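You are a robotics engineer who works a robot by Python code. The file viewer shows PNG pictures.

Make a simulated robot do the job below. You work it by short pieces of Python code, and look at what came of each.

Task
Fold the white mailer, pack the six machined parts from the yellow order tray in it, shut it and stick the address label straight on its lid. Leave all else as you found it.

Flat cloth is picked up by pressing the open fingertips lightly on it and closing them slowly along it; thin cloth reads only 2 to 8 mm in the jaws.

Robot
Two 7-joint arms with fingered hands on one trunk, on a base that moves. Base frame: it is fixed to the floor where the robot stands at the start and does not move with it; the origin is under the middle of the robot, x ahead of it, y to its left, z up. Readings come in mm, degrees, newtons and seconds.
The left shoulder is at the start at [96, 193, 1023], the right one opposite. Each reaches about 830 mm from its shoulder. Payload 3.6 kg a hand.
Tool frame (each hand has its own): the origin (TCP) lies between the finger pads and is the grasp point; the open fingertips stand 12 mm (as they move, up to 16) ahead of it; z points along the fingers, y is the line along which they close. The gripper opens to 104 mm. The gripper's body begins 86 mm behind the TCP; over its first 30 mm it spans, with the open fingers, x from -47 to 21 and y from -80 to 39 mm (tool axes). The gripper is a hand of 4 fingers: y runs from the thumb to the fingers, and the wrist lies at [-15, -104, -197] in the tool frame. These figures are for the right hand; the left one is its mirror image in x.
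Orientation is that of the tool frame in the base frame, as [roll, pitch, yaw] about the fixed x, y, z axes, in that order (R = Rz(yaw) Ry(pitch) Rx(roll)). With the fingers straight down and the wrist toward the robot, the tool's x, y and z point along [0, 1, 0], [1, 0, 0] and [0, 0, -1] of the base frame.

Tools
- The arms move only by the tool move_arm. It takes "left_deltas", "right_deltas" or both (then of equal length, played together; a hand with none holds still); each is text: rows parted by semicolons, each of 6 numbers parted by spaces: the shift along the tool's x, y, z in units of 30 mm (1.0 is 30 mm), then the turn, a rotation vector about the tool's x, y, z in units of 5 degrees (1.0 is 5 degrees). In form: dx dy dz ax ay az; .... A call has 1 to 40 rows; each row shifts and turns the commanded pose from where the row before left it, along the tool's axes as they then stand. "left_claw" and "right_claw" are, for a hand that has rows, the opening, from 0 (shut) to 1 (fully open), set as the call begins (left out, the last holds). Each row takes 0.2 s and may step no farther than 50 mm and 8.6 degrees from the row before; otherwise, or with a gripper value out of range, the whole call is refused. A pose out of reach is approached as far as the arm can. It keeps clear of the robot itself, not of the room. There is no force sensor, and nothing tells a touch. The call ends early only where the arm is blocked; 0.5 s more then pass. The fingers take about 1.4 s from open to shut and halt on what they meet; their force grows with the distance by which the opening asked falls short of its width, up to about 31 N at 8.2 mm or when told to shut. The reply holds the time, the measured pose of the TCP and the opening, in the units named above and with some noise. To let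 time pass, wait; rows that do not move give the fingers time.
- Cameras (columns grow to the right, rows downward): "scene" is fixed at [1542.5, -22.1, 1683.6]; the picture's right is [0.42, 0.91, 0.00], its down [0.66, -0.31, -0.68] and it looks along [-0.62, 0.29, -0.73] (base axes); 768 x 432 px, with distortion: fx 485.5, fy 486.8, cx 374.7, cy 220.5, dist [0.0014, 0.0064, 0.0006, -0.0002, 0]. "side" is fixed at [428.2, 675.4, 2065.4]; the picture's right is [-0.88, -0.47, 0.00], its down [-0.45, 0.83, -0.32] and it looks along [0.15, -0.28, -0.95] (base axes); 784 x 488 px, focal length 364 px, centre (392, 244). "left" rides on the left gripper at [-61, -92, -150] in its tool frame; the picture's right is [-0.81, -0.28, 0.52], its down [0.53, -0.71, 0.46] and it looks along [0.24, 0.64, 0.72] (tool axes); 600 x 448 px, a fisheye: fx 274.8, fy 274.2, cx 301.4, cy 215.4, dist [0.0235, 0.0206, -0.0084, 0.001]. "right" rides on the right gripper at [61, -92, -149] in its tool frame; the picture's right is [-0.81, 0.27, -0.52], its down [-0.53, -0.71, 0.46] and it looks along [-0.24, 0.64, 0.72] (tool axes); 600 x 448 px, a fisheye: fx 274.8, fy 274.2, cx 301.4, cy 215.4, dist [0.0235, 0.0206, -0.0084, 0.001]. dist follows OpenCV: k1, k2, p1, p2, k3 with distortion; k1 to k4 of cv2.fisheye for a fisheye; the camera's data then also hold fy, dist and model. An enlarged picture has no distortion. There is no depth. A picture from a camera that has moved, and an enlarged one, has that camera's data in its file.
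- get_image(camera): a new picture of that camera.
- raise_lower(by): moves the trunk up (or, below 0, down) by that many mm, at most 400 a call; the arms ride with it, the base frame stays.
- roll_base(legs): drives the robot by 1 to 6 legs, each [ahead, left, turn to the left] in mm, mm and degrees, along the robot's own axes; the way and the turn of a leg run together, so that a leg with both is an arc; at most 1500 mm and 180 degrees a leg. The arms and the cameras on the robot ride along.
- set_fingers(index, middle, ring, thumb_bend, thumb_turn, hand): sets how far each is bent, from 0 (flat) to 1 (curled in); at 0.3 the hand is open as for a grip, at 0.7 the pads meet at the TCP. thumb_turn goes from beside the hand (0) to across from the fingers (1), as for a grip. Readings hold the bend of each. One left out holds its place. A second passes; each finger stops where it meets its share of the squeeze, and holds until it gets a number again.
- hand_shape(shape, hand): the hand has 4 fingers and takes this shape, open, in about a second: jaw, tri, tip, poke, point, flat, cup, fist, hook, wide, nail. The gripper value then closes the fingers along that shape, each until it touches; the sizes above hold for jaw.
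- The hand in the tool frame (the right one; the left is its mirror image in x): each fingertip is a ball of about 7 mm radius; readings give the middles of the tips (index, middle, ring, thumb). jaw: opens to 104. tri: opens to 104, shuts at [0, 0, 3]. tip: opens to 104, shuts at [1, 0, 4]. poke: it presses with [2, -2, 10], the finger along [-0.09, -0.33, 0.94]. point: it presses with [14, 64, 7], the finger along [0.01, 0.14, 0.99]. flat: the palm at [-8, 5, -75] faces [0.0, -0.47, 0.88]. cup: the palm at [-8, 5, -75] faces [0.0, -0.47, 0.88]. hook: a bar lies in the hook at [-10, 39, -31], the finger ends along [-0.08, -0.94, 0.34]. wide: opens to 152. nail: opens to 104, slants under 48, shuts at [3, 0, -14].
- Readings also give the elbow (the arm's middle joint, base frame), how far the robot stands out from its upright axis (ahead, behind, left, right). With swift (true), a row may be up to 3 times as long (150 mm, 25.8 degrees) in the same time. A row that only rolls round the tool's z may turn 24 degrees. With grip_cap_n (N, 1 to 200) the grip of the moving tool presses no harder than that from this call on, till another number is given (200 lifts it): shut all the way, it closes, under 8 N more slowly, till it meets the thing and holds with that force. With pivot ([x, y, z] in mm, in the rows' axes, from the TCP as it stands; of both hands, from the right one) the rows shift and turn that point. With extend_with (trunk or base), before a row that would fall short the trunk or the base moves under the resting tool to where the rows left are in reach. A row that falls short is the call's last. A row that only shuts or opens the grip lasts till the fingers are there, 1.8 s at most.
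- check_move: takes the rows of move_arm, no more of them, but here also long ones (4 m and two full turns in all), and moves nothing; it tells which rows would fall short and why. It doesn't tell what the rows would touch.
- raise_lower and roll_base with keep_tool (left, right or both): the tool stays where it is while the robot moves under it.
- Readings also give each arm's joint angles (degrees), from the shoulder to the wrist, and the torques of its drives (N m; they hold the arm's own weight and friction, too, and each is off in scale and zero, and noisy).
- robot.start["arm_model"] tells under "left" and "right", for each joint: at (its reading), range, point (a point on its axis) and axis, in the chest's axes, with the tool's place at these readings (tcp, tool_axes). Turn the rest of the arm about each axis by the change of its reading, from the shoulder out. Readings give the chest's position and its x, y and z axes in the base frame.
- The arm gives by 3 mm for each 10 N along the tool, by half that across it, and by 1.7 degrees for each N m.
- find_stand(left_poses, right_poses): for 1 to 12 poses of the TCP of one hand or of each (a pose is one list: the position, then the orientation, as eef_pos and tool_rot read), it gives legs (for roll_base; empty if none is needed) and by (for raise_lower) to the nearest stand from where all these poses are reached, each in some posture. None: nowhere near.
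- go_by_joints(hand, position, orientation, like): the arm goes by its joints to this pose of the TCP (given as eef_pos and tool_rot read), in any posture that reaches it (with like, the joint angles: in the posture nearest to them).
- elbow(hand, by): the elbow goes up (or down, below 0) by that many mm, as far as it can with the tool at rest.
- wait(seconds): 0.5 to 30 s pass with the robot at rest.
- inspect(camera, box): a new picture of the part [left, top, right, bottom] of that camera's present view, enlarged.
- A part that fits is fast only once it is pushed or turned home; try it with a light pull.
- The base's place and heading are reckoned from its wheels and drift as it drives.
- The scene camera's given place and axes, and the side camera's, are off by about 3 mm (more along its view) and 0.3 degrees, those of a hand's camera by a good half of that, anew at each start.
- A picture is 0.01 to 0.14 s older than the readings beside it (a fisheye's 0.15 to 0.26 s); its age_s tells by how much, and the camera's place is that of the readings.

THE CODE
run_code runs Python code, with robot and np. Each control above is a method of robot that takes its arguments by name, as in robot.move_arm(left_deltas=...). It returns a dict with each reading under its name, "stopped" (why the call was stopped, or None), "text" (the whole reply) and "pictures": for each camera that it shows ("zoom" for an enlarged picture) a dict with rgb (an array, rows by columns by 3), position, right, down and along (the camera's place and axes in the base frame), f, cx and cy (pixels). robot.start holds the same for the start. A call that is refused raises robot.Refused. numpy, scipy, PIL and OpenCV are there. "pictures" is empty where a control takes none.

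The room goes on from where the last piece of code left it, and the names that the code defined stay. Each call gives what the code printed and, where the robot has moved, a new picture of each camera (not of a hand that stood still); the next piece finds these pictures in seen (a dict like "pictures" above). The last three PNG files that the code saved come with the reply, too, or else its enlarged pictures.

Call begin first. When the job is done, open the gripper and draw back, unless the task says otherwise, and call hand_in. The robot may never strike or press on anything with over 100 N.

Request:
begin()

```text
The code runs in /workdir/runs/start0.
time: 0.0
left_eef_pos: [288.5, 390.0, 992.4]
left_tool_rot: [180.0, -0.1, 90.0]
left_grip_width: 103.8
left_shape: jaw
left_bend: [0.3, 0.3, 0.3, 0.3, 0.97]
left_fingertips: [[-5.9, 57.7, 3.0], [11.7, 58.9, 4.2], [28.2, 59.5, 0.2], [-0.3, -59.4, 1.7]]
left_joint angles: [10.5, 68.7, 89.0, 135.0, 100.7, -113.6, 26.0]
left_joint torques: [2.83, 10.72, 3.45, -2.16, -0.41, 0.56, 0.03]
left_elbow: [57.3, 493.5, 946.6]
right_eef_pos: [550.9, -308.6, 1018.1]
right_tool_rot: [-180.0, 0.0, 90.0]
right_grip_width: 103.7
right_shape: jaw
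right_bend: [0.3, 0.3, 0.3, 0.3, 0.97]
right_fingertips: [[6.3, 58.1, 2.4], [-11.3, 59.4, 4.6], [-28.4, 58.9, -0.3], [-0.1, -59.8, 2.1]]
right_joint angles: [124.2, 61.8, -48.9, 102.8, 73.9, -98.5, 33.3]
right_joint torques: [13.15, 1.61, 7.73, -0.5, -0.29, 0.65, 0.08]
right_elbow: [263.5, -456.6, 1034.5]
trunk travel left (down, up): [-250.0, 286.0]
robot x, y, heading: [0.7, -2.4, -0.2]
stands out: [626.0, 292.0, 556.0, 533.0]
chest position: [79.7, -0.2, 1034.6]
chest axes: [[0.8012, 0.0, -0.5984], [0.0, 1.0, 0.0], [0.5984, 0.0, 0.8012]]
at 0 s; pictures: scene, right, left, side
```

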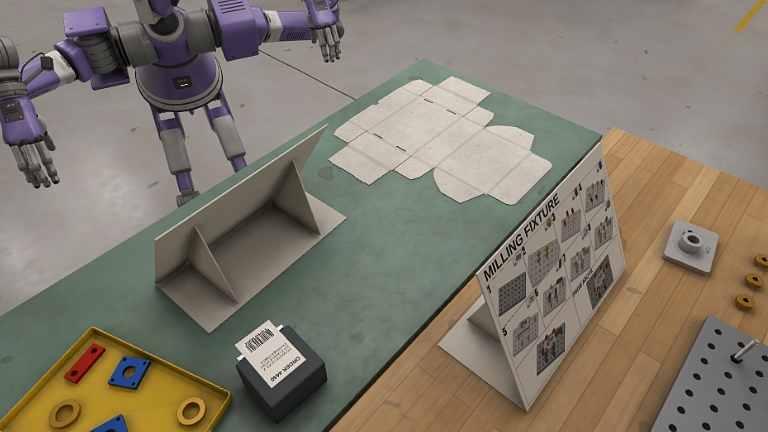

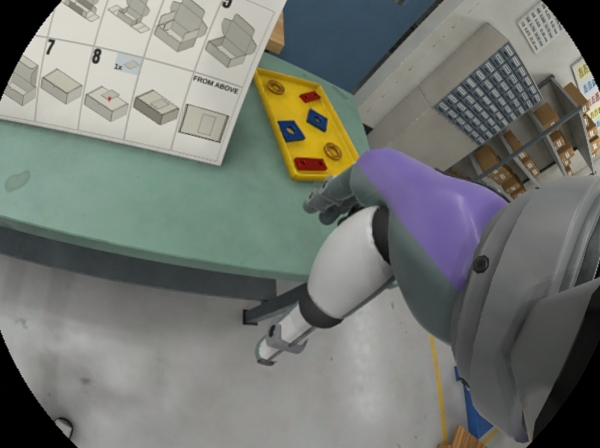

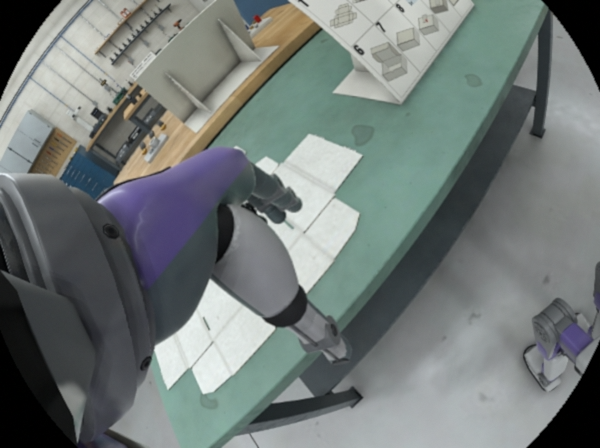

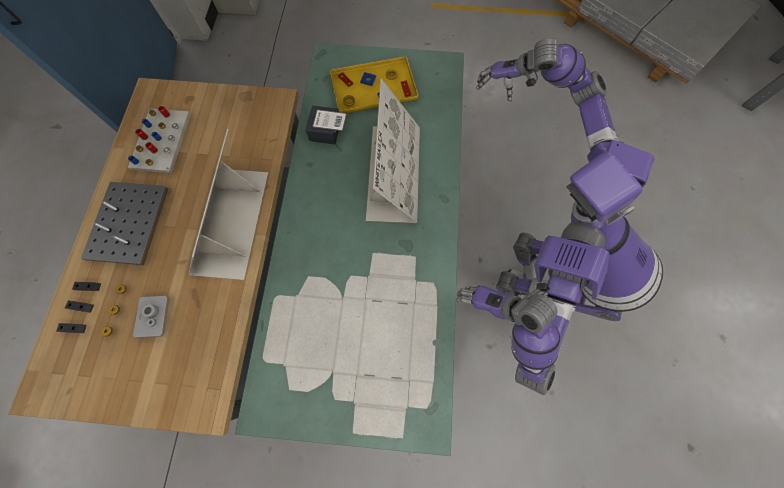

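```python
import os, json
from PIL import Image
print(robot.start.keys())
print(json.dumps(robot.start["arm_model"], default=lambda o: np.asarray(o).tolist()))
for k,v in robot.start['pictures'].items():
    print(k, {a:(b if a!='rgb' else b.shape) for a,b in v.items()})
r=robot.inspect(camera="right", box=[0,0,300,200])
Image.fromarray(r['pictures']['zoom']['rgb']).save('a.png')
r=robot.inspect(camera="side", box=[240,230,480,460])
Image.fromarray(r['pictures']['zoom']['rgb']).save('b.png')
print({a:(b if a!='rgb' else b.shape) for a,b in r['pictures']['zoom'].items()})
r=robot.inspect(camera="scene", box=[310,50,570,230])
Image.fromarray(r['pictures']['zoom']['rgb']).save('c.png')
```

```text
dict_keys(['stopped', 'text', 'time', 'left_eef_pos', 'left_tool_rot', 'left_grip_width', 'left_shape', 'left_bend', 'left_fingertips', 'left_joint angles', 'left_joint torques', 'left_elbow', 'right_eef_pos', 'right_tool_rot', 'right_grip_width', 'right_shape', 'right_bend', 'right_fingertips', 'right_joint angles', 'right_joint torques', 'right_elbow', 'trunk travel left (down, up)', 'robot x, y, heading', 'stands out', 'chest position', 'chest axes', 'pictures', 'arm_model'])
{"left": {"at": [10.47, 68.7, 89.02, 134.99, 100.68, -113.63, 26.02], "range": [[-66.0, 170.0], [-23.0, 147.0], [-147.0, 147.0], [2.0, 144.0], [-164.0, 164.0], [-115.0, 115.0], [-172.0, 172.0]], "point": [[20.0, 124.6, 0.0], [20.0, 192.6, 0.0], [26.2, 279.8, -33.4], [36.1, 493.9, -84.7], [20.1, 483.6, 10.1], [-10.1, 404.9, 186.9], [42.7, 404.8, 171.5]], "axis": [[0.0, -1.0, 0.0], [0.9834, 0.0, 0.1816], [-0.066, -0.9317, 0.3572], [0.9861, -0.0062, 0.1659], [0.1544, 0.4018, -0.9026], [-0.1228, -0.8987, -0.4211], [-0.96, 0.0001, 0.2798]], "slides": [false, false, false, false, false, false, false], "tcp": [191.6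, 389.8, 91.3], "tool_axes": [[0.0001, 1.0, 0.0], [0.8013, 0.0, 0.5983], [0.5983, -0.0001, -0.8013]]}, "right": {"at": [124.24, 61.83, -48.92, 102.84, 73.9, -98.55, 33.32], "range": [[-66.0, 170.0], [-23.0, 147.0], [-147.0, 147.0], [2.0, 144.0], [-164.0, 164.0], [-115.0, 115.0], [-172.0, 172.0]], "point": [[20.0, -124.6, 0.0], [20.0, -192.6, 0.0], [56.5, -275.1, 24.9], [147.0, -457.3, 109.6], [167.4, -430.0, 200.1], [184.8, -323.7, 363.6], [237.6, -323.7, 348.2]], "axis": [[0.0, -1.0, 0.0], [0.5626, 0.0, -0.8267], [0.3903, -0.8815, 0.2656], [-0.903, -0.3102, 0.2973], [0.0885, 0.5428, 0.8352], [0.1536, -0.8359, 0.527], [0.9601, 0.0001, -0.2798]], "slides": [false, false, false, false, false, false, false], "tcp": [386.5, -308.7, 268.1], "tool_axes": [[0.0001, 1.0, 0.0005], [0.8012, -0.0003, 0.5984], [0.5984, 0.0003, -0.8012]]}}
scene {'position': array([1542.5,  -22.1, 1683.6]), 'right': array([0.4185, 0.9082, 0.    ]), 'down': array([ 0.6649, -0.3064, -0.6812]), 'along': array([-0.6187,  0.2851, -0.7321]), 'f': 485.5, 'cx': 374.7, 'cy': 220.5, 'fy': 486.8, 'dist': array([ 0.0014,  0.0064,  0.0006, -0.0002,  0.    ]), 'model': 'radial', 'age_s': 0.098, 'rgb': (432, 768, 3)}
right {'position': array([ 458. , -247.7, 1167.5]), 'right': array([ 0.2765, -0.81  ,  0.5171]), 'down': array([-0.7133, -0.5336, -0.4545]), 'along': array([ 0.6441, -0.2432, -0.7253]), 'f': 274.8, 'cx': 301.4, 'cy': 215.4, 'fy': 274.2, 'dist': array([ 0.0235,  0.0206, -0.0084,  0.001 ]), 'model': 'fisheye', 'age_s': 0.197, 'rgb': (448, 600, 3)}
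left {'position': array([ 196.6,  327. , 1142.9]), 'right': array([-0.2739, -0.8109, -0.5171]), 'down': array([-0.7133,  0.5319, -0.4564]), 'along': array([ 0.6451,  0.2439, -0.7242]), 'f': 274.8, 'cx': 301.4, 'cy': 215.4, 'fy': 274.2, 'dist': array([ 0.0235,  0.0206, -0.0084,  0.001 ]), 'model': 'fisheye', 'age_s': 0.159, 'rgb': (448, 600, 3)}
side {'position': array([ 428.2,  675.4, 2065.4]), 'right': array([-0.8807, -0.4737,  0.    ]), 'down': array([-0.4486,  0.8339, -0.3217]), 'along': array([ 0.1524, -0.2833, -0.9468]), 'f': 364.0, 'cx': 392.0, 'cy': 244.0, 'age_s': 0.091, 'rgb': (488, 784, 3)}
{'position': array([ 428.2,  675.4, 2065.4]), 'right': array([-0.8807, -0.4737,  0.    ]), 'down': array([-0.4486,  0.8339, -0.3217]), 'along': array([ 0.1524, -0.2833, -0.9468]), 'f': 772.3, 'cx': 459.9, 'cy': 29.7, 'age_s': 0.091, 'rgb': (488, 784, 3)}
at 0 s; pictures: a.png, b.png, c.png
```

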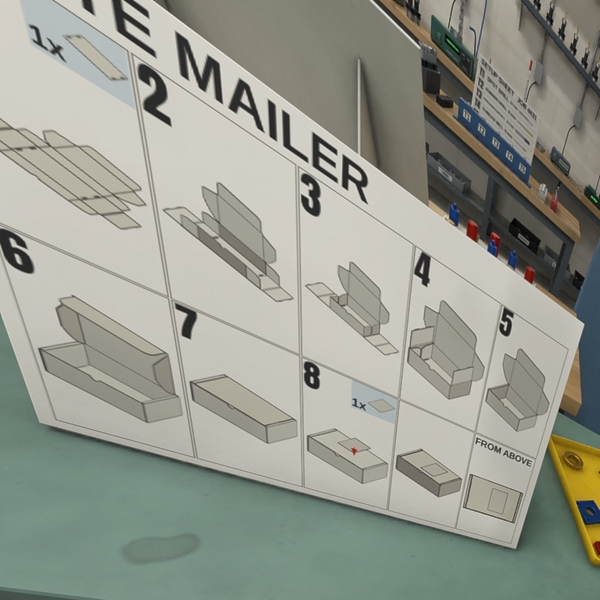

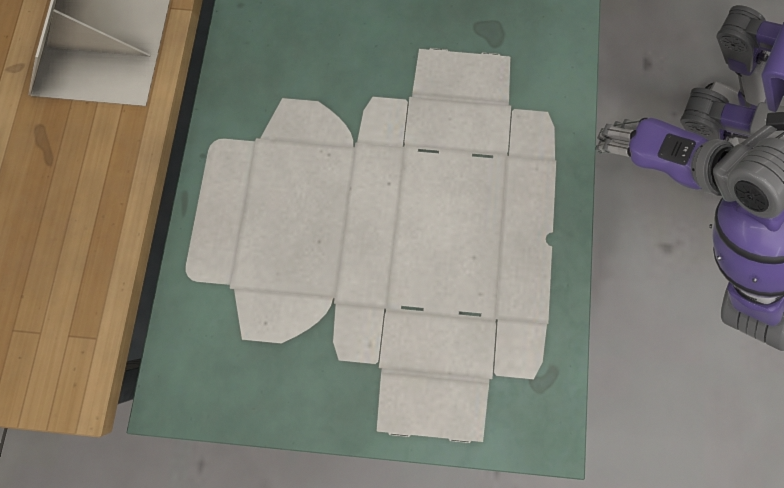

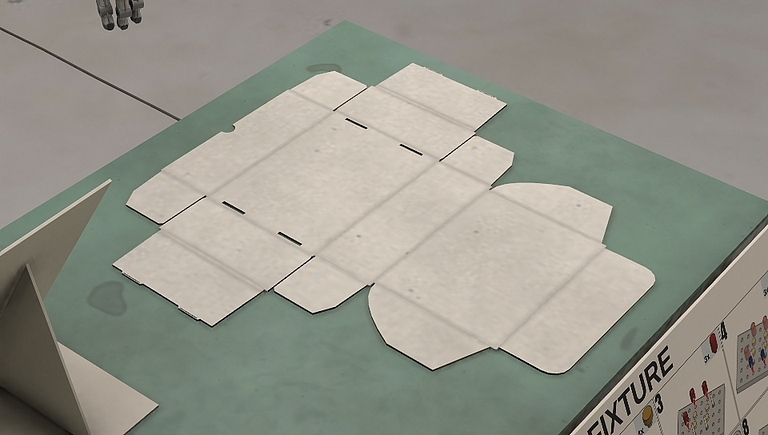

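```python
def save(r,name):
    Image.fromarray(r['pictures']['zoom']['rgb']).save(name)
r=robot.inspect(camera="right", box=[60,0,170,70]); save(r,'a.png')
r=robot.inspect(camera="right", box=[150,0,270,90]); save(r,'b.png')
r=robot.inspect(camera="right", box=[80,50,240,170]); save(r,'c.png')
```

```text
at 0 s; pictures: a.png, b.png, c.png
```

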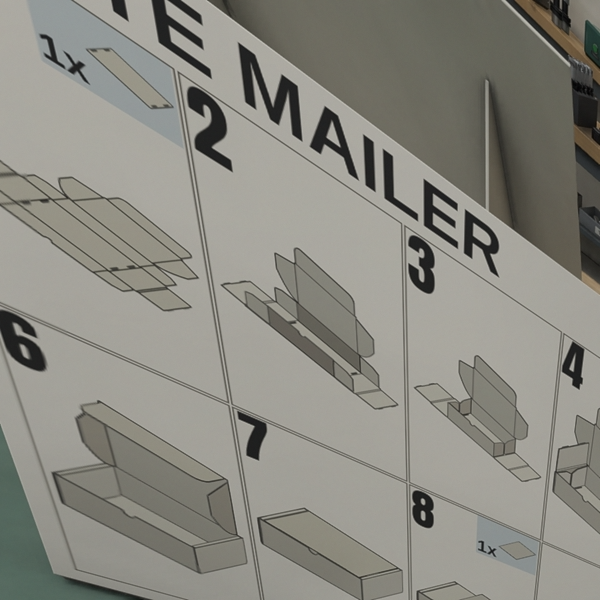

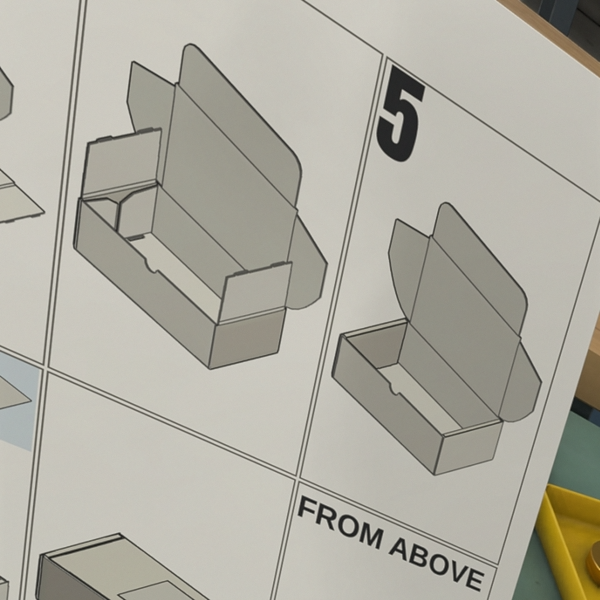

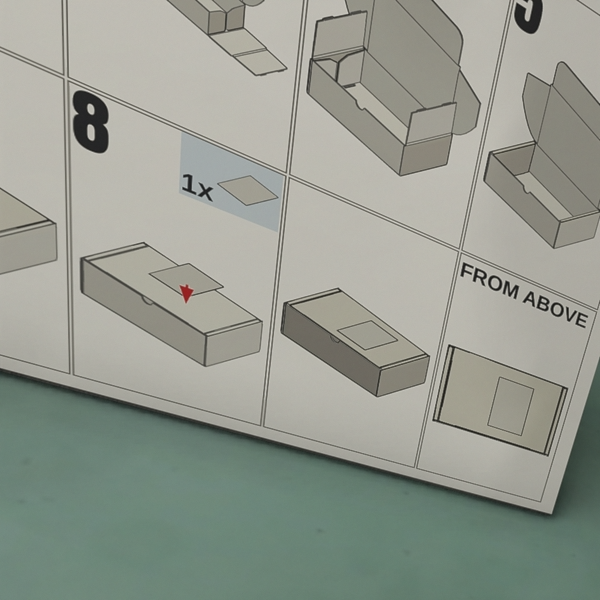

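```python
lib = r'''
import numpy as np, cv2
from PIL import Image, ImageDraw
from scipy.spatial.transform import Rotation as Rot, Slerp
np.set_printoptions(precision=1, suppress=True, linewidth=160)
def camK(p):
    return np.array([[p['f'],0,p['cx']],[0,p.get('fy',p['f']),p['cy']],[0,0,1.]])
def camR(p):
    return np.array([p['right'],p['down'],p['along']],float)
def ray(p,uv):
    K=camK(p); uv=np.array(uv,float).reshape(-1,1,2)
    m=p.get('model')
    if m=='fisheye':
        xd=(uv[:,0,0]-K[0,2])/K[0,0]; yd=(uv[:,0,1]-K[1,2])/K[1,1]
        td=np.hypot(xd,yd); k=p['dist']; t=td.copy()
        for _ in range(20):
            t=td/(1+k[0]*t**2+k[1]*t**4+k[2]*t**6+k[3]*t**8)
        s=np.sin(t)/np.maximum(td,1e-9)
        d=np.c_[xd*s,yd*s,np.cos(t)]
    elif m=='radial':
        n=cv2.undistortPoints(uv,K,np.array(p['dist'],float)).reshape(-1,2); d=np.c_[n,np.ones(len(n))]
    else:
        d=np.c_[(uv[:,0,0]-K[0,2])/K[0,0],(uv[:,0,1]-K[1,2])/K[1,1],np.ones(len(uv))]
    d=d@camR(p); d/=np.linalg.norm(d,axis=1)[:,None]
    return d[0] if len(d)==1 else d
def proj(p,P):
    P=np.array(P,float); one=P.ndim==1; P=P.reshape(-1,3)
    c=(P-np.array(p['position']))@camR(p).T; K=camK(p); m=p.get('model')
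    if m=='fisheye':
        r=np.hypot(c[:,0],c[:,1]); t=np.arctan2(r,c[:,2]); k=p['dist']
        td=t*(1+k[0]*t**2+k[1]*t**4+k[2]*t**6+k[3]*t**8)
        x=c[:,0]/np.maximum(r,1e-9)*td; y=c[:,1]/np.maximum(r,1e-9)*td
    else:
        z=np.where(c[:,2]>1e-3,c[:,2],1e-3)
        x=c[:,0]/z; y=c[:,1]/z
        if m=='radial':
            k=p['dist']; r2=x*x+y*y; f=1+k[0]*r2+k[1]*r2*r2
            x,y=x*f+2*k[2]*x*y+k[3]*(r2+2*x*x), y*f+k[2]*(r2+2*y*y)+2*k[3]*x*y
    o=np.c_[K[0,0]*x+K[0,2],K[1,1]*y+K[1,2]]
    return o[0] if one else o
def onz(p,uv,z):
    d=np.atleast_2d(ray(p,uv)); o=np.array(p['position'],float)
    P=o+d*((z-o[2])/d[:,2])[:,None]
    return P[0] if len(P)==1 else P
def onplane(p,uv,P0,n):
    d=np.atleast_2d(ray(p,uv)); o=np.array(p['position'],float); n=np.array(n,float)
    P=o+d*(((np.array(P0)-o)@n)/(d@n))[:,None]
    return P[0] if len(P)==1 else P
def tri(*obs):
    A=np.zeros((3,3)); b=np.zeros(3); L=[]
    for p,uv in obs:
        d=ray(p,uv); o=np.array(p['position'],float); M=np.eye(3)-np.outer(d,d); A+=M; b+=M@o; L.append((M,o))
    X=np.linalg.solve(A,b)
    return X, [round(float(np.linalg.norm(M@(X-o))),1) for M,o in L]
def ortho(p,x0,x1,y0,y1,z,s=1.5,grid=50):
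    # top view: up = +x, left = +y
    H=int((x1-x0)*s); W=int((y1-y0)*s)
    rr,cc=np.mgrid[0:H,0:W]
    P=np.c_[(x1-rr/s).ravel(),(y1-cc/s).ravel(),np.full(H*W,z)]
    uv=proj(p,P).astype(np.float32)
    im=cv2.remap(p['rgb'],uv[:,0].reshape(H,W),uv[:,1].reshape(H,W),cv2.INTER_CUBIC)
    I=Image.fromarray(im); D=ImageDraw.Draw(I)
    if grid:
        for x in np.arange(np.ceil(x0/grid)*grid,x1,grid):
            D.text((2,(x1-x)*s-5),'%d'%x,fill=(255,0,0))
            for y in np.arange(np.ceil(y0/grid)*grid,y1,grid):
                u,v=(y1-y)*s,(x1-x)*s
                D.line([u-3,v,u+3,v],fill=(255,0,0)); D.line([u,v-3,u,v+3],fill=(255,0,0))
        for y in np.arange(np.ceil(y0/grid)*grid,y1,grid):
            D.text(((y1-y)*s-8,2),'%d'%y,fill=(255,0,0))
    return I
'''
open('lib.py','w').write(lib); exec(lib)
zs=robot.inspect(camera="side", box=[240,230,480,460])['pictures']['zoom']
zc=robot.inspect(camera="scene", box=[310,50,570,230])['pictures']['zoom']
pairs=[((419,49),(213,326)),((511,57),(112,264)),((377,432),(507,103)),((483,442),(413,63)),((428,151),(290,238)),((482,156),(234,207)),((412,308),(411,149)),((470,314),(356,123)),((584,479),(346,20)),((127,433),(768,203)),((282,98),(433,370)),((242,340),(613,206))]
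for a,b in pairs: print(a,b,*tri((zs,a),(zc,b)))
```

```text
(419, 49) (213, 326) [676.3 361.8 804. ] [0.1, 0.1]
(511, 57) (112, 264) [531.1 299.4 803.4] [0.4, 0.4]
(377, 432) (507, 103) [442.8 903.1 806.3] [0.6, 0.6]
(483, 442) (413, 63) [300.2 841.5 805. ] [0.4, 0.4]
(428, 151) (290, 238) [577.3 507.1 805.6] [0.7, 0.7]
(482, 156) (234, 207) [495.6 472.4 805.7] [0.9, 0.9]
(412, 308) (411, 149) [481.6 730.  806.6] [0.7, 0.7]
(470, 314) (356, 123) [399.1 695.4 805.8] [0.8, 0.8]
(584, 479) (346, 20) [149.8 815.8 801.9] [0.4, 0.4]
(127, 433) (768, 203) [ 761.5 1074.1  805.1] [4.9, 4.9]
(282, 98) (433, 370) [836.  545.1 804.2] [0.5, 0.5]
(242, 340) (613, 206) [686.4 892.3 805.5] [0.2, 0.2]
at 0 s; pictures: 008_zoom.png, 009_zoom.png
```

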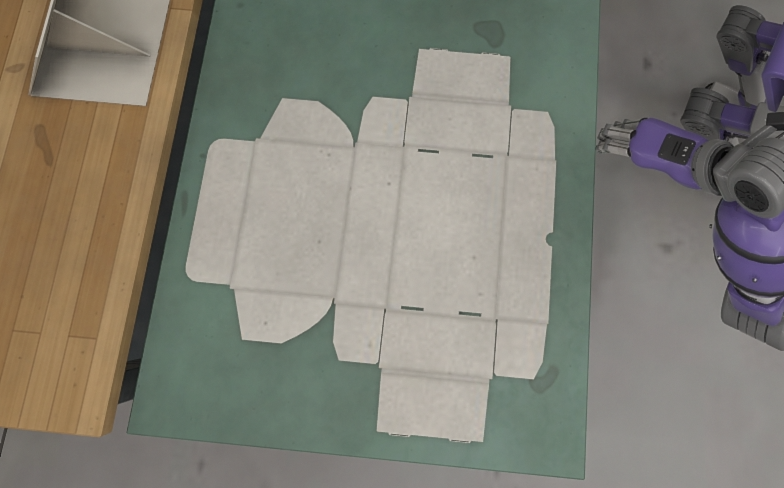

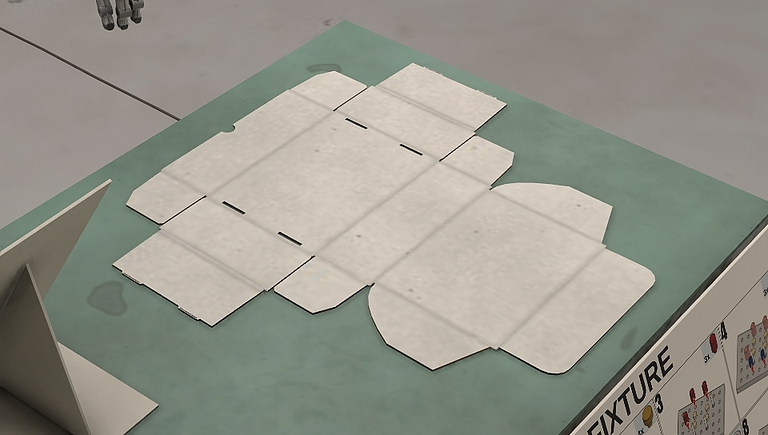

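```python
S0=robot.start['pictures']
I=ortho(S0['side'],0,1500,-900,1200,803,s=0.55,grid=100); I.save('a.png')
r=robot.inspect(camera="scene", box=[0,300,340,432]); save(r,'b.png'); zt=r['pictures']['zoom']
r=robot.inspect(camera="side", box=[290,40,440,160]); save(r,'c.png'); zt2=r['pictures']['zoom']
```

```text
at 0 s; pictures: a.png, b.png, c.png
```

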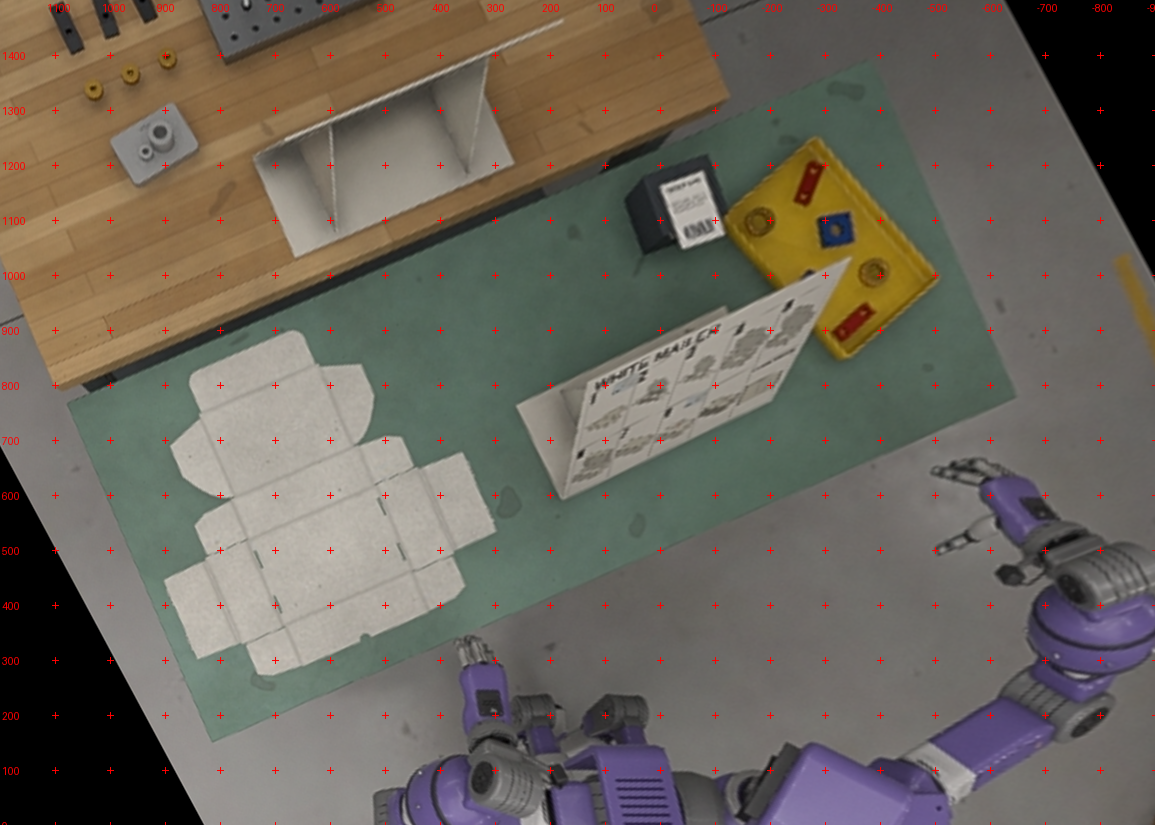

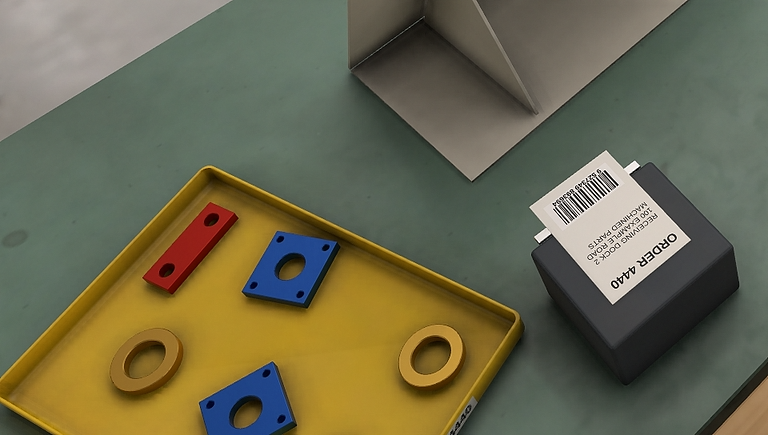

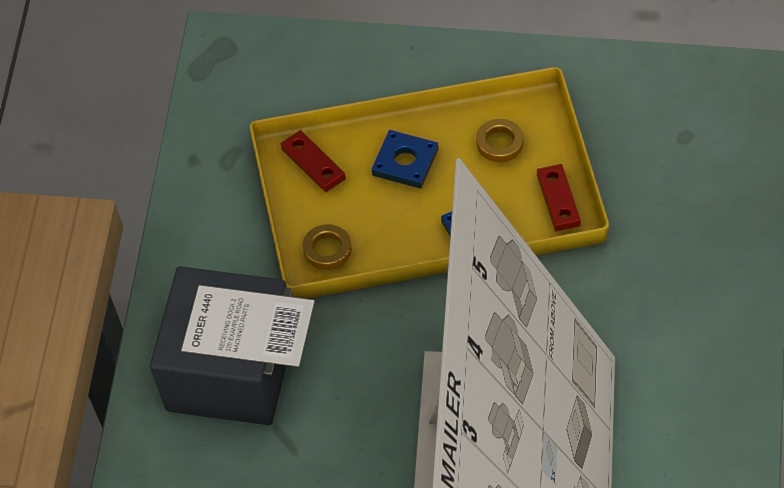

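```python
lib2 = r'''
TH=np.radians(23.2); TO=np.array([488.4,601.2,0.])
RT=Rot.from_euler('z',TH).as_matrix()
def T2B(p): return np.array(p,float)@RT.T+TO
def B2T(p): return (np.array(p,float)-TO)@RT
def camT(p):
    q=dict(p); q['position']=B2T(p['position'])
    for k in ('right','down','along'): q[k]=np.array(p[k])@RT
    return q
'''
open('lib2.py','w').write(lib2); exec(lib2)
I=ortho(camT(zs),-220,420,-340,340,805,s=1.8,grid=50); I.save('a.png')
I=ortho(camT(zc),-220,420,-340,340,805,s=1.8,grid=50); I.save('b.png')
```

```text
at 0 s; pictures: a.png, b.png
```

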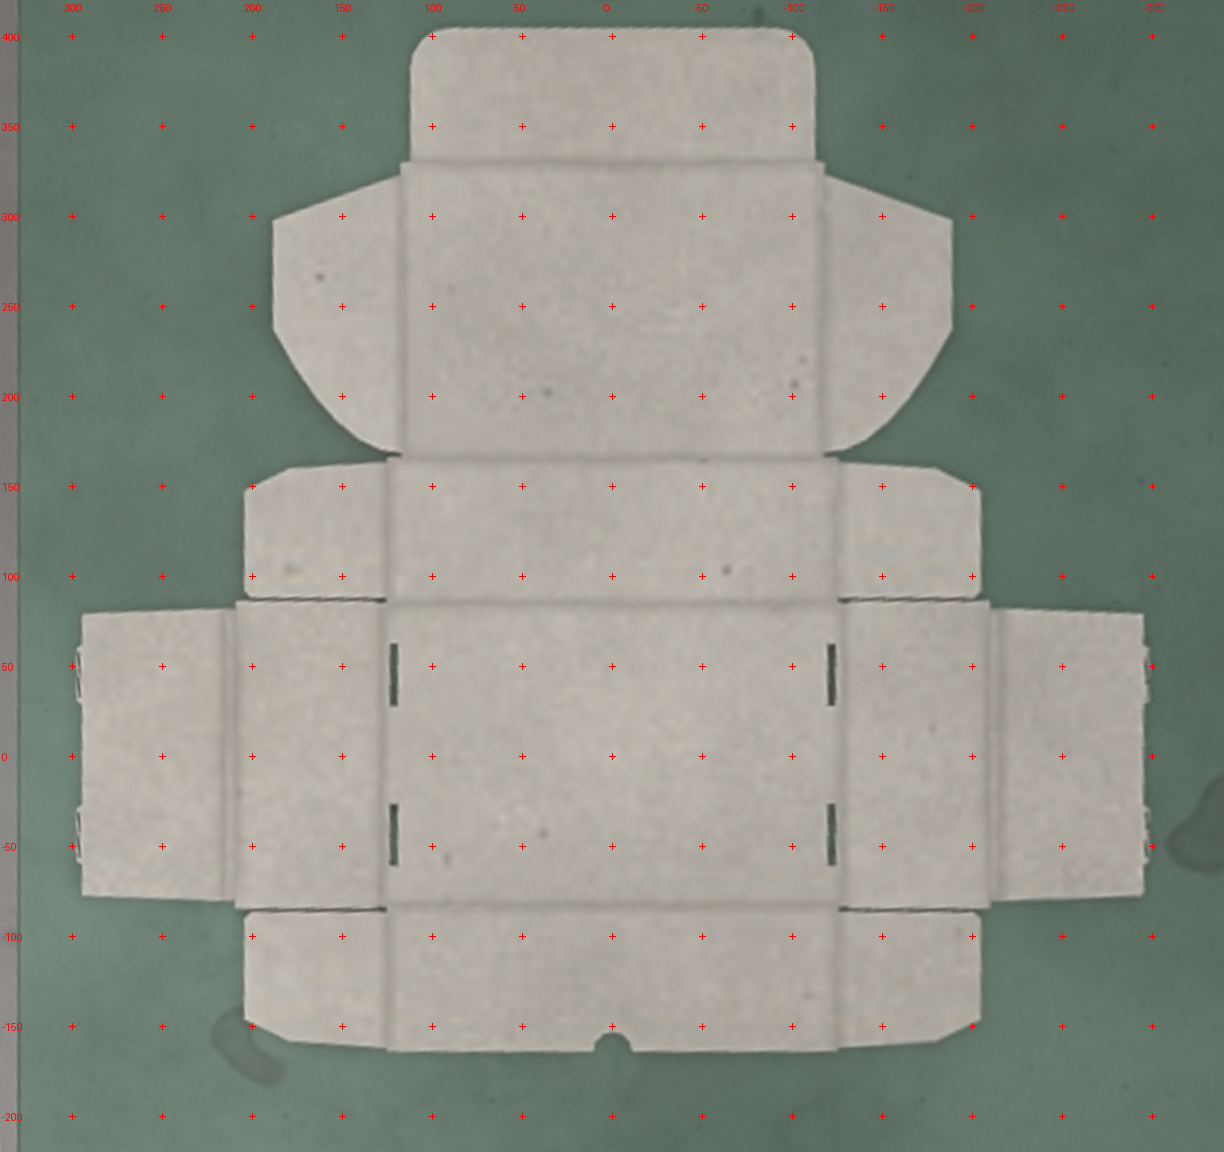

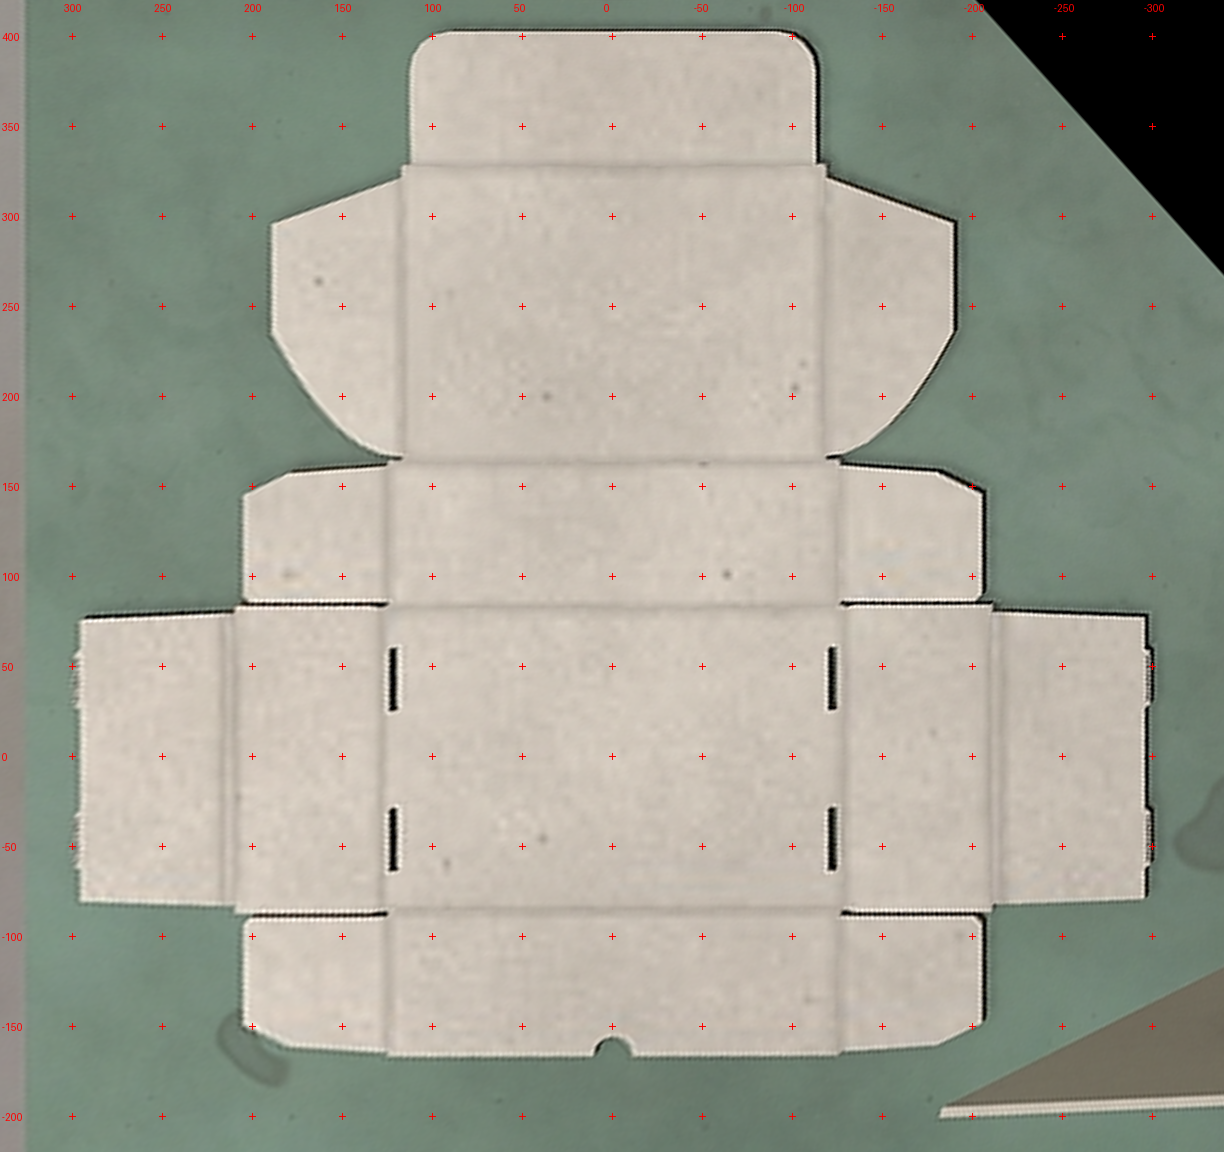

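```python
sd,sc=camT(S0['side']),camT(S0['scene'])
for n,a,b in [('sign top left',(372,189),(326,125)),('sign top right',(379,79),(155,238)),('sign foot back left',(366,220),(346,217))]:
    print(n,*tri((sd,a),(sc,b)))
print('sign foot front', onz(sd,[(417,222),(420,137)],803))
print('table', onz(sd,[(451,455),(463,53),(316,43),(236,435)],802))
a,b=camT(zt2),camT(zt)
for n,p,q in [('label c1',(313,299),(530,205)),('label c2',(300,366),(607,151)),('label c3',(197,285),(613,305)),('label c4',(182,351),(691,242)),('tray c',(608,229),(208,167)),('tray c',(287,290),(521,316)),('ring',(327,243),(432,356)),('red',(559,194),(190,245)),('blue',(405,155),(248,408)),('ring2',(500,136),(146,359))]:
    print(n,*tri((a,p),(b,q)))
print(B2T([0,0,0]))
r=robot.inspect(camera="side", box=[440,20,700,400]); save(r,'a.png')
r=robot.inspect(camera="scene", box=[0,0,360,220]); save(r,'b.png')
r=robot.inspect(camera="left", box=[260,120,380,260]); save(r,'c.png')
```

```text
sign top left [  77.9 -421.8 1063.8] [4.0, 4.0]
sign top right [  98.8 -837.6 1069.8] [3.5, 3.5]
sign foot back left [ 116.3 -420.6  806.2] [0.9, 0.9]
sign foot front [[ -73.6 -430.2  803. ]
 [ -60.9 -803.5  803. ]]
table [[ -228.5   328.2   802. ]
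 [ -224.  -1260.2   802. ]
 [  438.3 -1259.6   802. ]
 [  439.8   332.4   802. ]]
label c1 [ 238.5 -832.   878.8] [0.3, 0.3]
label c2 [ 242.4 -757.4  874.6] [0.6, 0.6]
label c3 [ 352.7 -840.3  876.7] [0.8, 0.8]
label c4 [ 356.6 -765.4  873.8] [0.2, 0.2]
tray c [ -39.8 -989.9  820.7] [0.1, 0.1]
tray c [ 279.  -885.8  820.9] [0.5, 0.5]
ring [ 248.3 -952.5  813.2] [0.6, 0.6]
red [   14.3 -1036.3   813.2] [0.4, 0.4]
blue [  179.9 -1069.6   816.4] [0.5, 0.5]
ring2 [   82.8 -1105.4   814. ] [0.9, 0.9]
[-685.7 -360.2    0. ]
at 0 s; pictures: a.png, b.png, c.png
```

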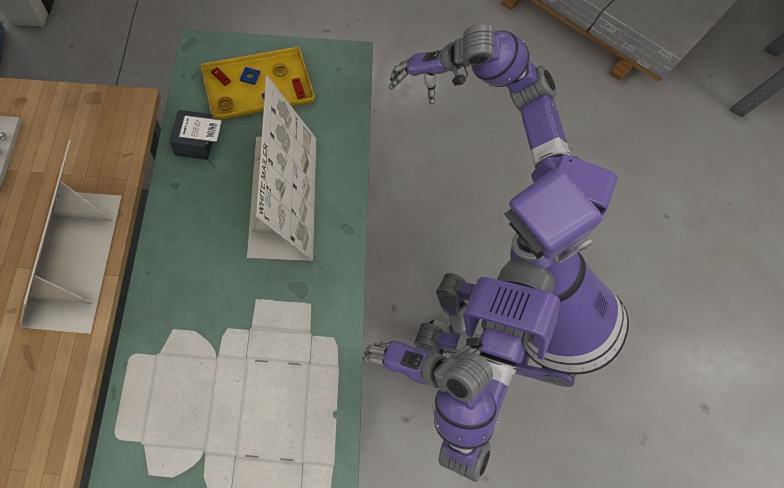

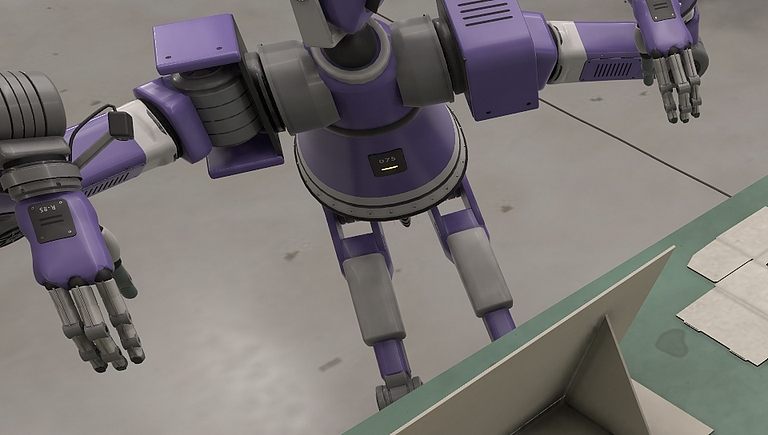

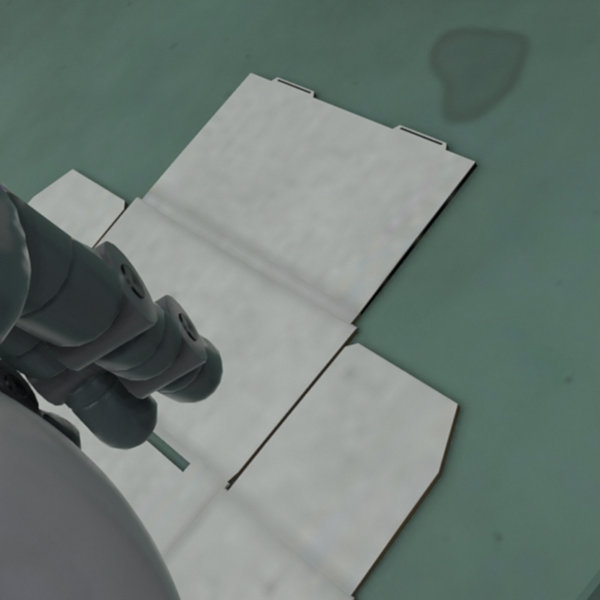

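```python
lib3 = r'''
from scipy.optimize import least_squares
AM=robot.start['arm_model']
ST={'r':robot.start,'cmd':{}, 'off':np.zeros(3), 'yaw':0.0}
def Rrpy(a): return Rot.from_euler('xyz',a,degrees=True).as_matrix()
def rpy(R): return Rot.from_matrix(R).as_euler('xyz',degrees=True)
def rot(ax,deg):
    if isinstance(ax,str): ax={'x':[1,0,0],'y':[0,1,0],'z':[0,0,1]}[ax]
    ax=np.array(ax,float); return Rot.from_rotvec(ax/np.linalg.norm(ax)*np.radians(deg)).as_matrix()
# odometry frame (readings) <-> table frame
def RO(): return rot('z',ST['yaw'])
def O2T(p): return RO()@B2T(p)+ST['off']
def T2O(p): return T2B(RO().T@(np.array(p,float)-ST['off']))
def O2TR(R): return RO()@RT.T@R
def T2OR(R): return RT@RO().T@R
def hcam(p):
    q=dict(p); q['position']=O2T(p['position'])
    for k in ('right','down','along'): q[k]=O2TR(np.array(p[k]))
    return q
def upd(r):
    ST['r']=r
    if r.get('stopped'): print('STOPPED:',r['stopped'])
    return r
def measO(h,r=None):
    r=r or ST['r']; return np.array(r[h+'_eef_pos'],float),Rrpy(r[h+'_tool_rot'])
def meas(h,r=None):
    p,R=measO(h,r); return O2T(p),O2TR(R)
def sync(hs=('left','right')):
    for h in hs: ST['cmd'][h]=measO(h)
def cmd(h):
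    p,R=ST['cmd'][h]; return O2T(p),O2TR(R)
def tips(h,r=None):
    r=r or ST['r']; p,R=meas(h,r); return p+np.array(r[h+'_fingertips'])@R.T
def fkc(h,q,pts=False):
    m=AM[h]; R=np.eye(3); t=np.zeros(3); P=[]
    for i in range(7):
        a=np.array(m['axis'][i]); c=np.array(m['point'][i]); P.append(R@c+t)
        Ri=Rot.from_rotvec(a/np.linalg.norm(a)*np.radians(q[i]-m['at'][i])).as_matrix()
        t=R@(c-Ri@c)+t; R=R@Ri
    p=R@np.array(m['tcp'])+t; Rt=R@np.array(m['tool_axes']).T
    return (p,Rt,np.array(P)) if pts else (p,Rt)
def chest(r=None):
    r=r or ST['r']; return O2T(r['chest position']), O2TR(np.array(r['chest axes']).T)
def fk(h,q,ch=None):
    c,C=ch or chest(); p,R,P=fkc(h,q,True); return c+C@p,C@R,c+P@C.T
def ik(h,p,R,q0=None,ch=None,w=0.02):
    c,C=ch or chest(); pc=C.T@(np.array(p)-c); Rc=C.T@R
    rg=np.array(AM[h]['range']); q0=np.array(ST['r'][h+'_joint angles'] if q0 is None else q0,float)
    q0=np.clip(q0,rg[:,0]+1.1,rg[:,1]-1.1)
    def f(q):
        a,B=fkc(h,q); return np.r_[a-pc,Rot.from_matrix(B@Rc.T).as_rotvec()*200,w*(q-q0)]
    s=least_squares(f,q0,bounds=(rg[:,0]+1,rg[:,1]-1),max_nfev=60)
    e=f(s.x); return s.x,float(np.linalg.norm(e[:6]))
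def Rzy(z,y):
    z=np.array(z,float); z/=np.linalg.norm(z); y=np.array(y,float); y=y-z*(y@z); y/=np.linalg.norm(y)
    return np.c_[np.cross(y,z),y,z]
def ang(A,B): return np.degrees(np.linalg.norm(Rot.from_matrix(A.T@B).as_rotvec()))
def interp(a,b,s):
    return a[0]+(b[0]-a[0])*s, a[1]@Rot.from_rotvec(Rot.from_matrix(a[1].T@b[1]).as_rotvec()*s).as_matrix()
def rowsfor(start,poses):
    out=[]; p,R=start
    for (p2,R2) in poses:
        d=np.round(R.T@(p2-p)/30,5); a=np.round(np.degrees(Rot.from_matrix(R.T@R2).as_rotvec())/5,5)
        out.append(' '.join('%.5f'%x for x in np.r_[d,a]))
        p=p+R@d*30; R=R@Rot.from_rotvec(np.radians(a*5)).as_matrix()
    return out,(p,R)
def plan(L=None,R=None,v=30,w=7):
    W={h:x for h,x in (('left',L),('right',R)) if x is not None}
    for h in W:
        if isinstance(W[h],tuple): W[h]=[W[h]]
    n=max(len(x) for x in W.values()); cur={h:cmd(h) for h in W}; out={h:[] for h in W}
    for i in range(n):
        tg={}
        for h in W:
            if i<len(W[h]) and W[h][i] is not None:
                p,Rm=W[h][i]; tg[h]=(cur[h][0] if p is None else np.array(p,float), cur[h][1] if Rm is None else Rm)
            else: tg[h]=cur[h]
        k=max(1,max(int(np.ceil(max(np.linalg.norm(tg[h][0]-cur[h][0])/v,ang(tg[h][1],cur[h][1])/w)-1e-6)) for h in W))
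        for h in W:
            out[h]+=[interp(cur[h],tg[h],(j+1)/k) for j in range(k)]
        cur=tg
    return {h:[(T2O(p),T2OR(Rm)) for p,Rm in out[h]] for h in out}
def move(L=None,R=None,v=30,w=7,lc=None,rc=None,quiet=False,**kw):
    P=plan(L,R,v,w); n=len(next(iter(P.values())))
    for i in range(0,n,40):
        args=dict(kw); end={}
        for h in P:
            rows,end[h]=rowsfor(ST['cmd'][h],P[h][i:i+40]); args[h+'_deltas']='; '.join(rows)
        if lc is not None and i==0: args['left_claw']=lc
        if rc is not None and i==0: args['right_claw']=rc
        r=upd(robot.move_arm(**args))
        if r.get('stopped'):
            print(r['text'][:600]); sync(list(P)); status(list(P)); raise RuntimeError('stopped')
        for h in P: ST['cmd'][h]=end[h]
    if not quiet: status(list(P))
    return r
def check(L=None,R=None,v=45,w=8.4):
    P=plan(L,R,v,w); args={}
    for h in P:
        rows,_=rowsfor(ST['cmd'][h],P[h]); args[h+'_deltas']='; '.join(rows[:40])
        if len(rows)>40: print('only first 40 of',len(rows))
    return robot.check_move(**args)['text']
def status(hs=('left','right')):
    r=ST['r']
    for h in hs:
        p,R=meas(h); pc,Rc=cmd(h)
        print(h,'t=%.0f'%r['time'],'p',p,'err',p-pc,'%.1fdeg'%ang(R,Rc),'w',r[h+'_grip_width'],'q',np.round(r[h+'_joint angles']).astype(int).tolist(),'elb',O2T(r[h+'_elbow']).round())
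def zoom(cam,box,name=None):
    r=robot.inspect(camera=cam,box=[int(x) for x in box]); p=r['pictures']['zoom']
    if name: Image.fromarray(p['rgb']).save(name)
    return camT(p) if cam in('side','scene') else hcam(p)
def pic(cam):
    r=robot.get_image(camera=cam); p=r['pictures'][cam]
    return camT(p) if cam in('side','scene') else hcam(p)
def zoomat(cam,P,half,name=None):
    c=pic(cam); uv=proj(c,P); d=np.linalg.norm(np.array(P)-c['position']); H,W=c['rgb'].shape[:2]
    s=half/d*c['f']; sx=s*(W/H if cam in('side','scene') else 1)
    return zoom(cam,[max(0,uv[0]-sx),max(0,uv[1]-s),min(W,uv[0]+sx),min(H,uv[1]+s)],name)
'''
open('lib3.py','w').write(lib3); exec(lib3)
sync(); status()
for h in ('left','right'): print(fk(h,ST['r'][h+'_joint angles'])[0], meas(h)[0])
r=upd(robot.raise_lower(by=200)); print(r['text']); sync(); status()
```

```text
left t=0 p [-266.9 -115.4  992.4] err [0. 0. 0.] 0.0deg w 103.8 q [10, 69, 89, 135, 101, -114, 26] elb [-439.   71.  947.]
right t=0 p [-301.  -860.9 1018.1] err [0. 0. 0.] 0.0deg w 103.7 q [124, 62, -49, 103, 74, -98, 33] elb [-623. -884. 1034.]
[-267.7 -115.6  993.1] [-266.9 -115.4  992.4]
[-301.8 -860.6 1018. ] [-301.  -860.9 1018.1]
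time: 3.1
left_eef_pos: [286.4, 389.5, 1192.3]
left_tool_rot: [-179.9, -0.1, 90.0]
left_grip_width: 103.8
left_shape: jaw
left_bend: [0.3, 0.3, 0.3, 0.3, 0.97]
left_fingertips: [[-5.9, 57.7, 3.0], [11.7, 58.9, 4.2], [28.2, 59.5, 0.2], [-0.3, -59.4, 1.7]]
left_joint angles: [17.9, 71.3, 65.4, 131.6, 93.8, -115.1, 27.0]
left_joint torques: [5.06, 12.74, 3.72, -1.76, -0.27, 0.49, 0.1]
left_elbow: [64.5, 499.5, 1145.0]
right_eef_pos: [550.3, -307.6, 1216.2]
right_tool_rot: [-180.0, -0.2, 90.2]
right_grip_width: 103.7
right_shape: jaw
right_bend: [0.3, 0.3, 0.3, 0.3, 0.97]
right_fingertips: [[6.3, 58.1, 2.4], [-11.3, 59.4, 4.6], [-28.4, 58.9, -0.3], [-0.1, -59.8, 2.1]]
right_joint angles: [101.4, 48.7, -31.8, 93.5, 60.0, -106.7, 24.4]
right_joint torques: [16.11, 3.56, 6.76, 0.93, -0.16, 0.73, 0.14]
right_elbow: [275.5, -415.9, 1196.2]
trunk travel left (down, up): [-450.0, 86.0]
robot x, y, heading: [0.7, -2.4, -0.2]
stands out: [626.0, 260.0, 564.0, 494.0]
chest position: [39.1, -0.6, 1227.8]
chest axes: [[0.918, 0.0, -0.3965], [0.0, 1.0, -0.0001], [0.3965, 0.0, 0.918]]
left t=3 p [-269.1 -115.  1192.3] err [0. 0. 0.] 0.0deg w 103.8 q [18, 71, 65, 132, 94, -115, 27] elb [-430.   74. 1145.]
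right t=3 p [-301.1 -859.7 1216.2] err [0. 0. 0.] 0.0deg w 103.7 q [101, 49, -32, 94, 60, -107, 24] elb [-596. -851. 1196.]
at 3 s; pictures: scene, right, left, side
```

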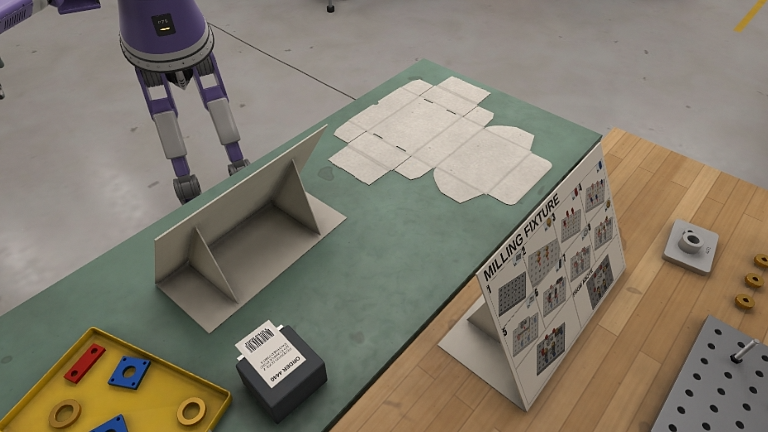

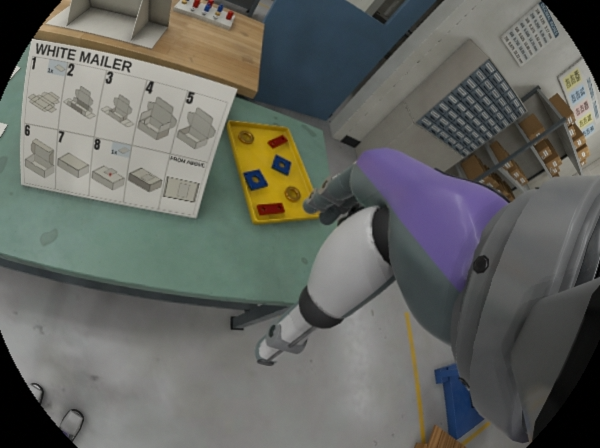

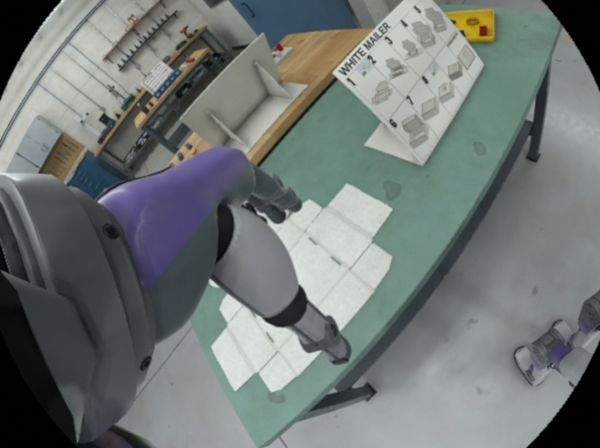

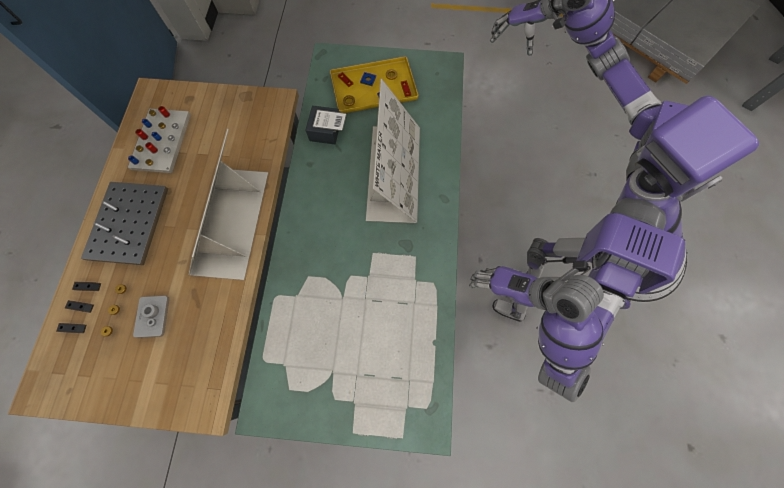

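```python
for nm,box in (('a.png',[20,45,130,125]),('b.png',[20,115,130,200]),('c.png',[120,130,215,220])):
    zoom('right',box,nm)
```

```text
at 3 s; pictures: a.png, b.png, c.png
```

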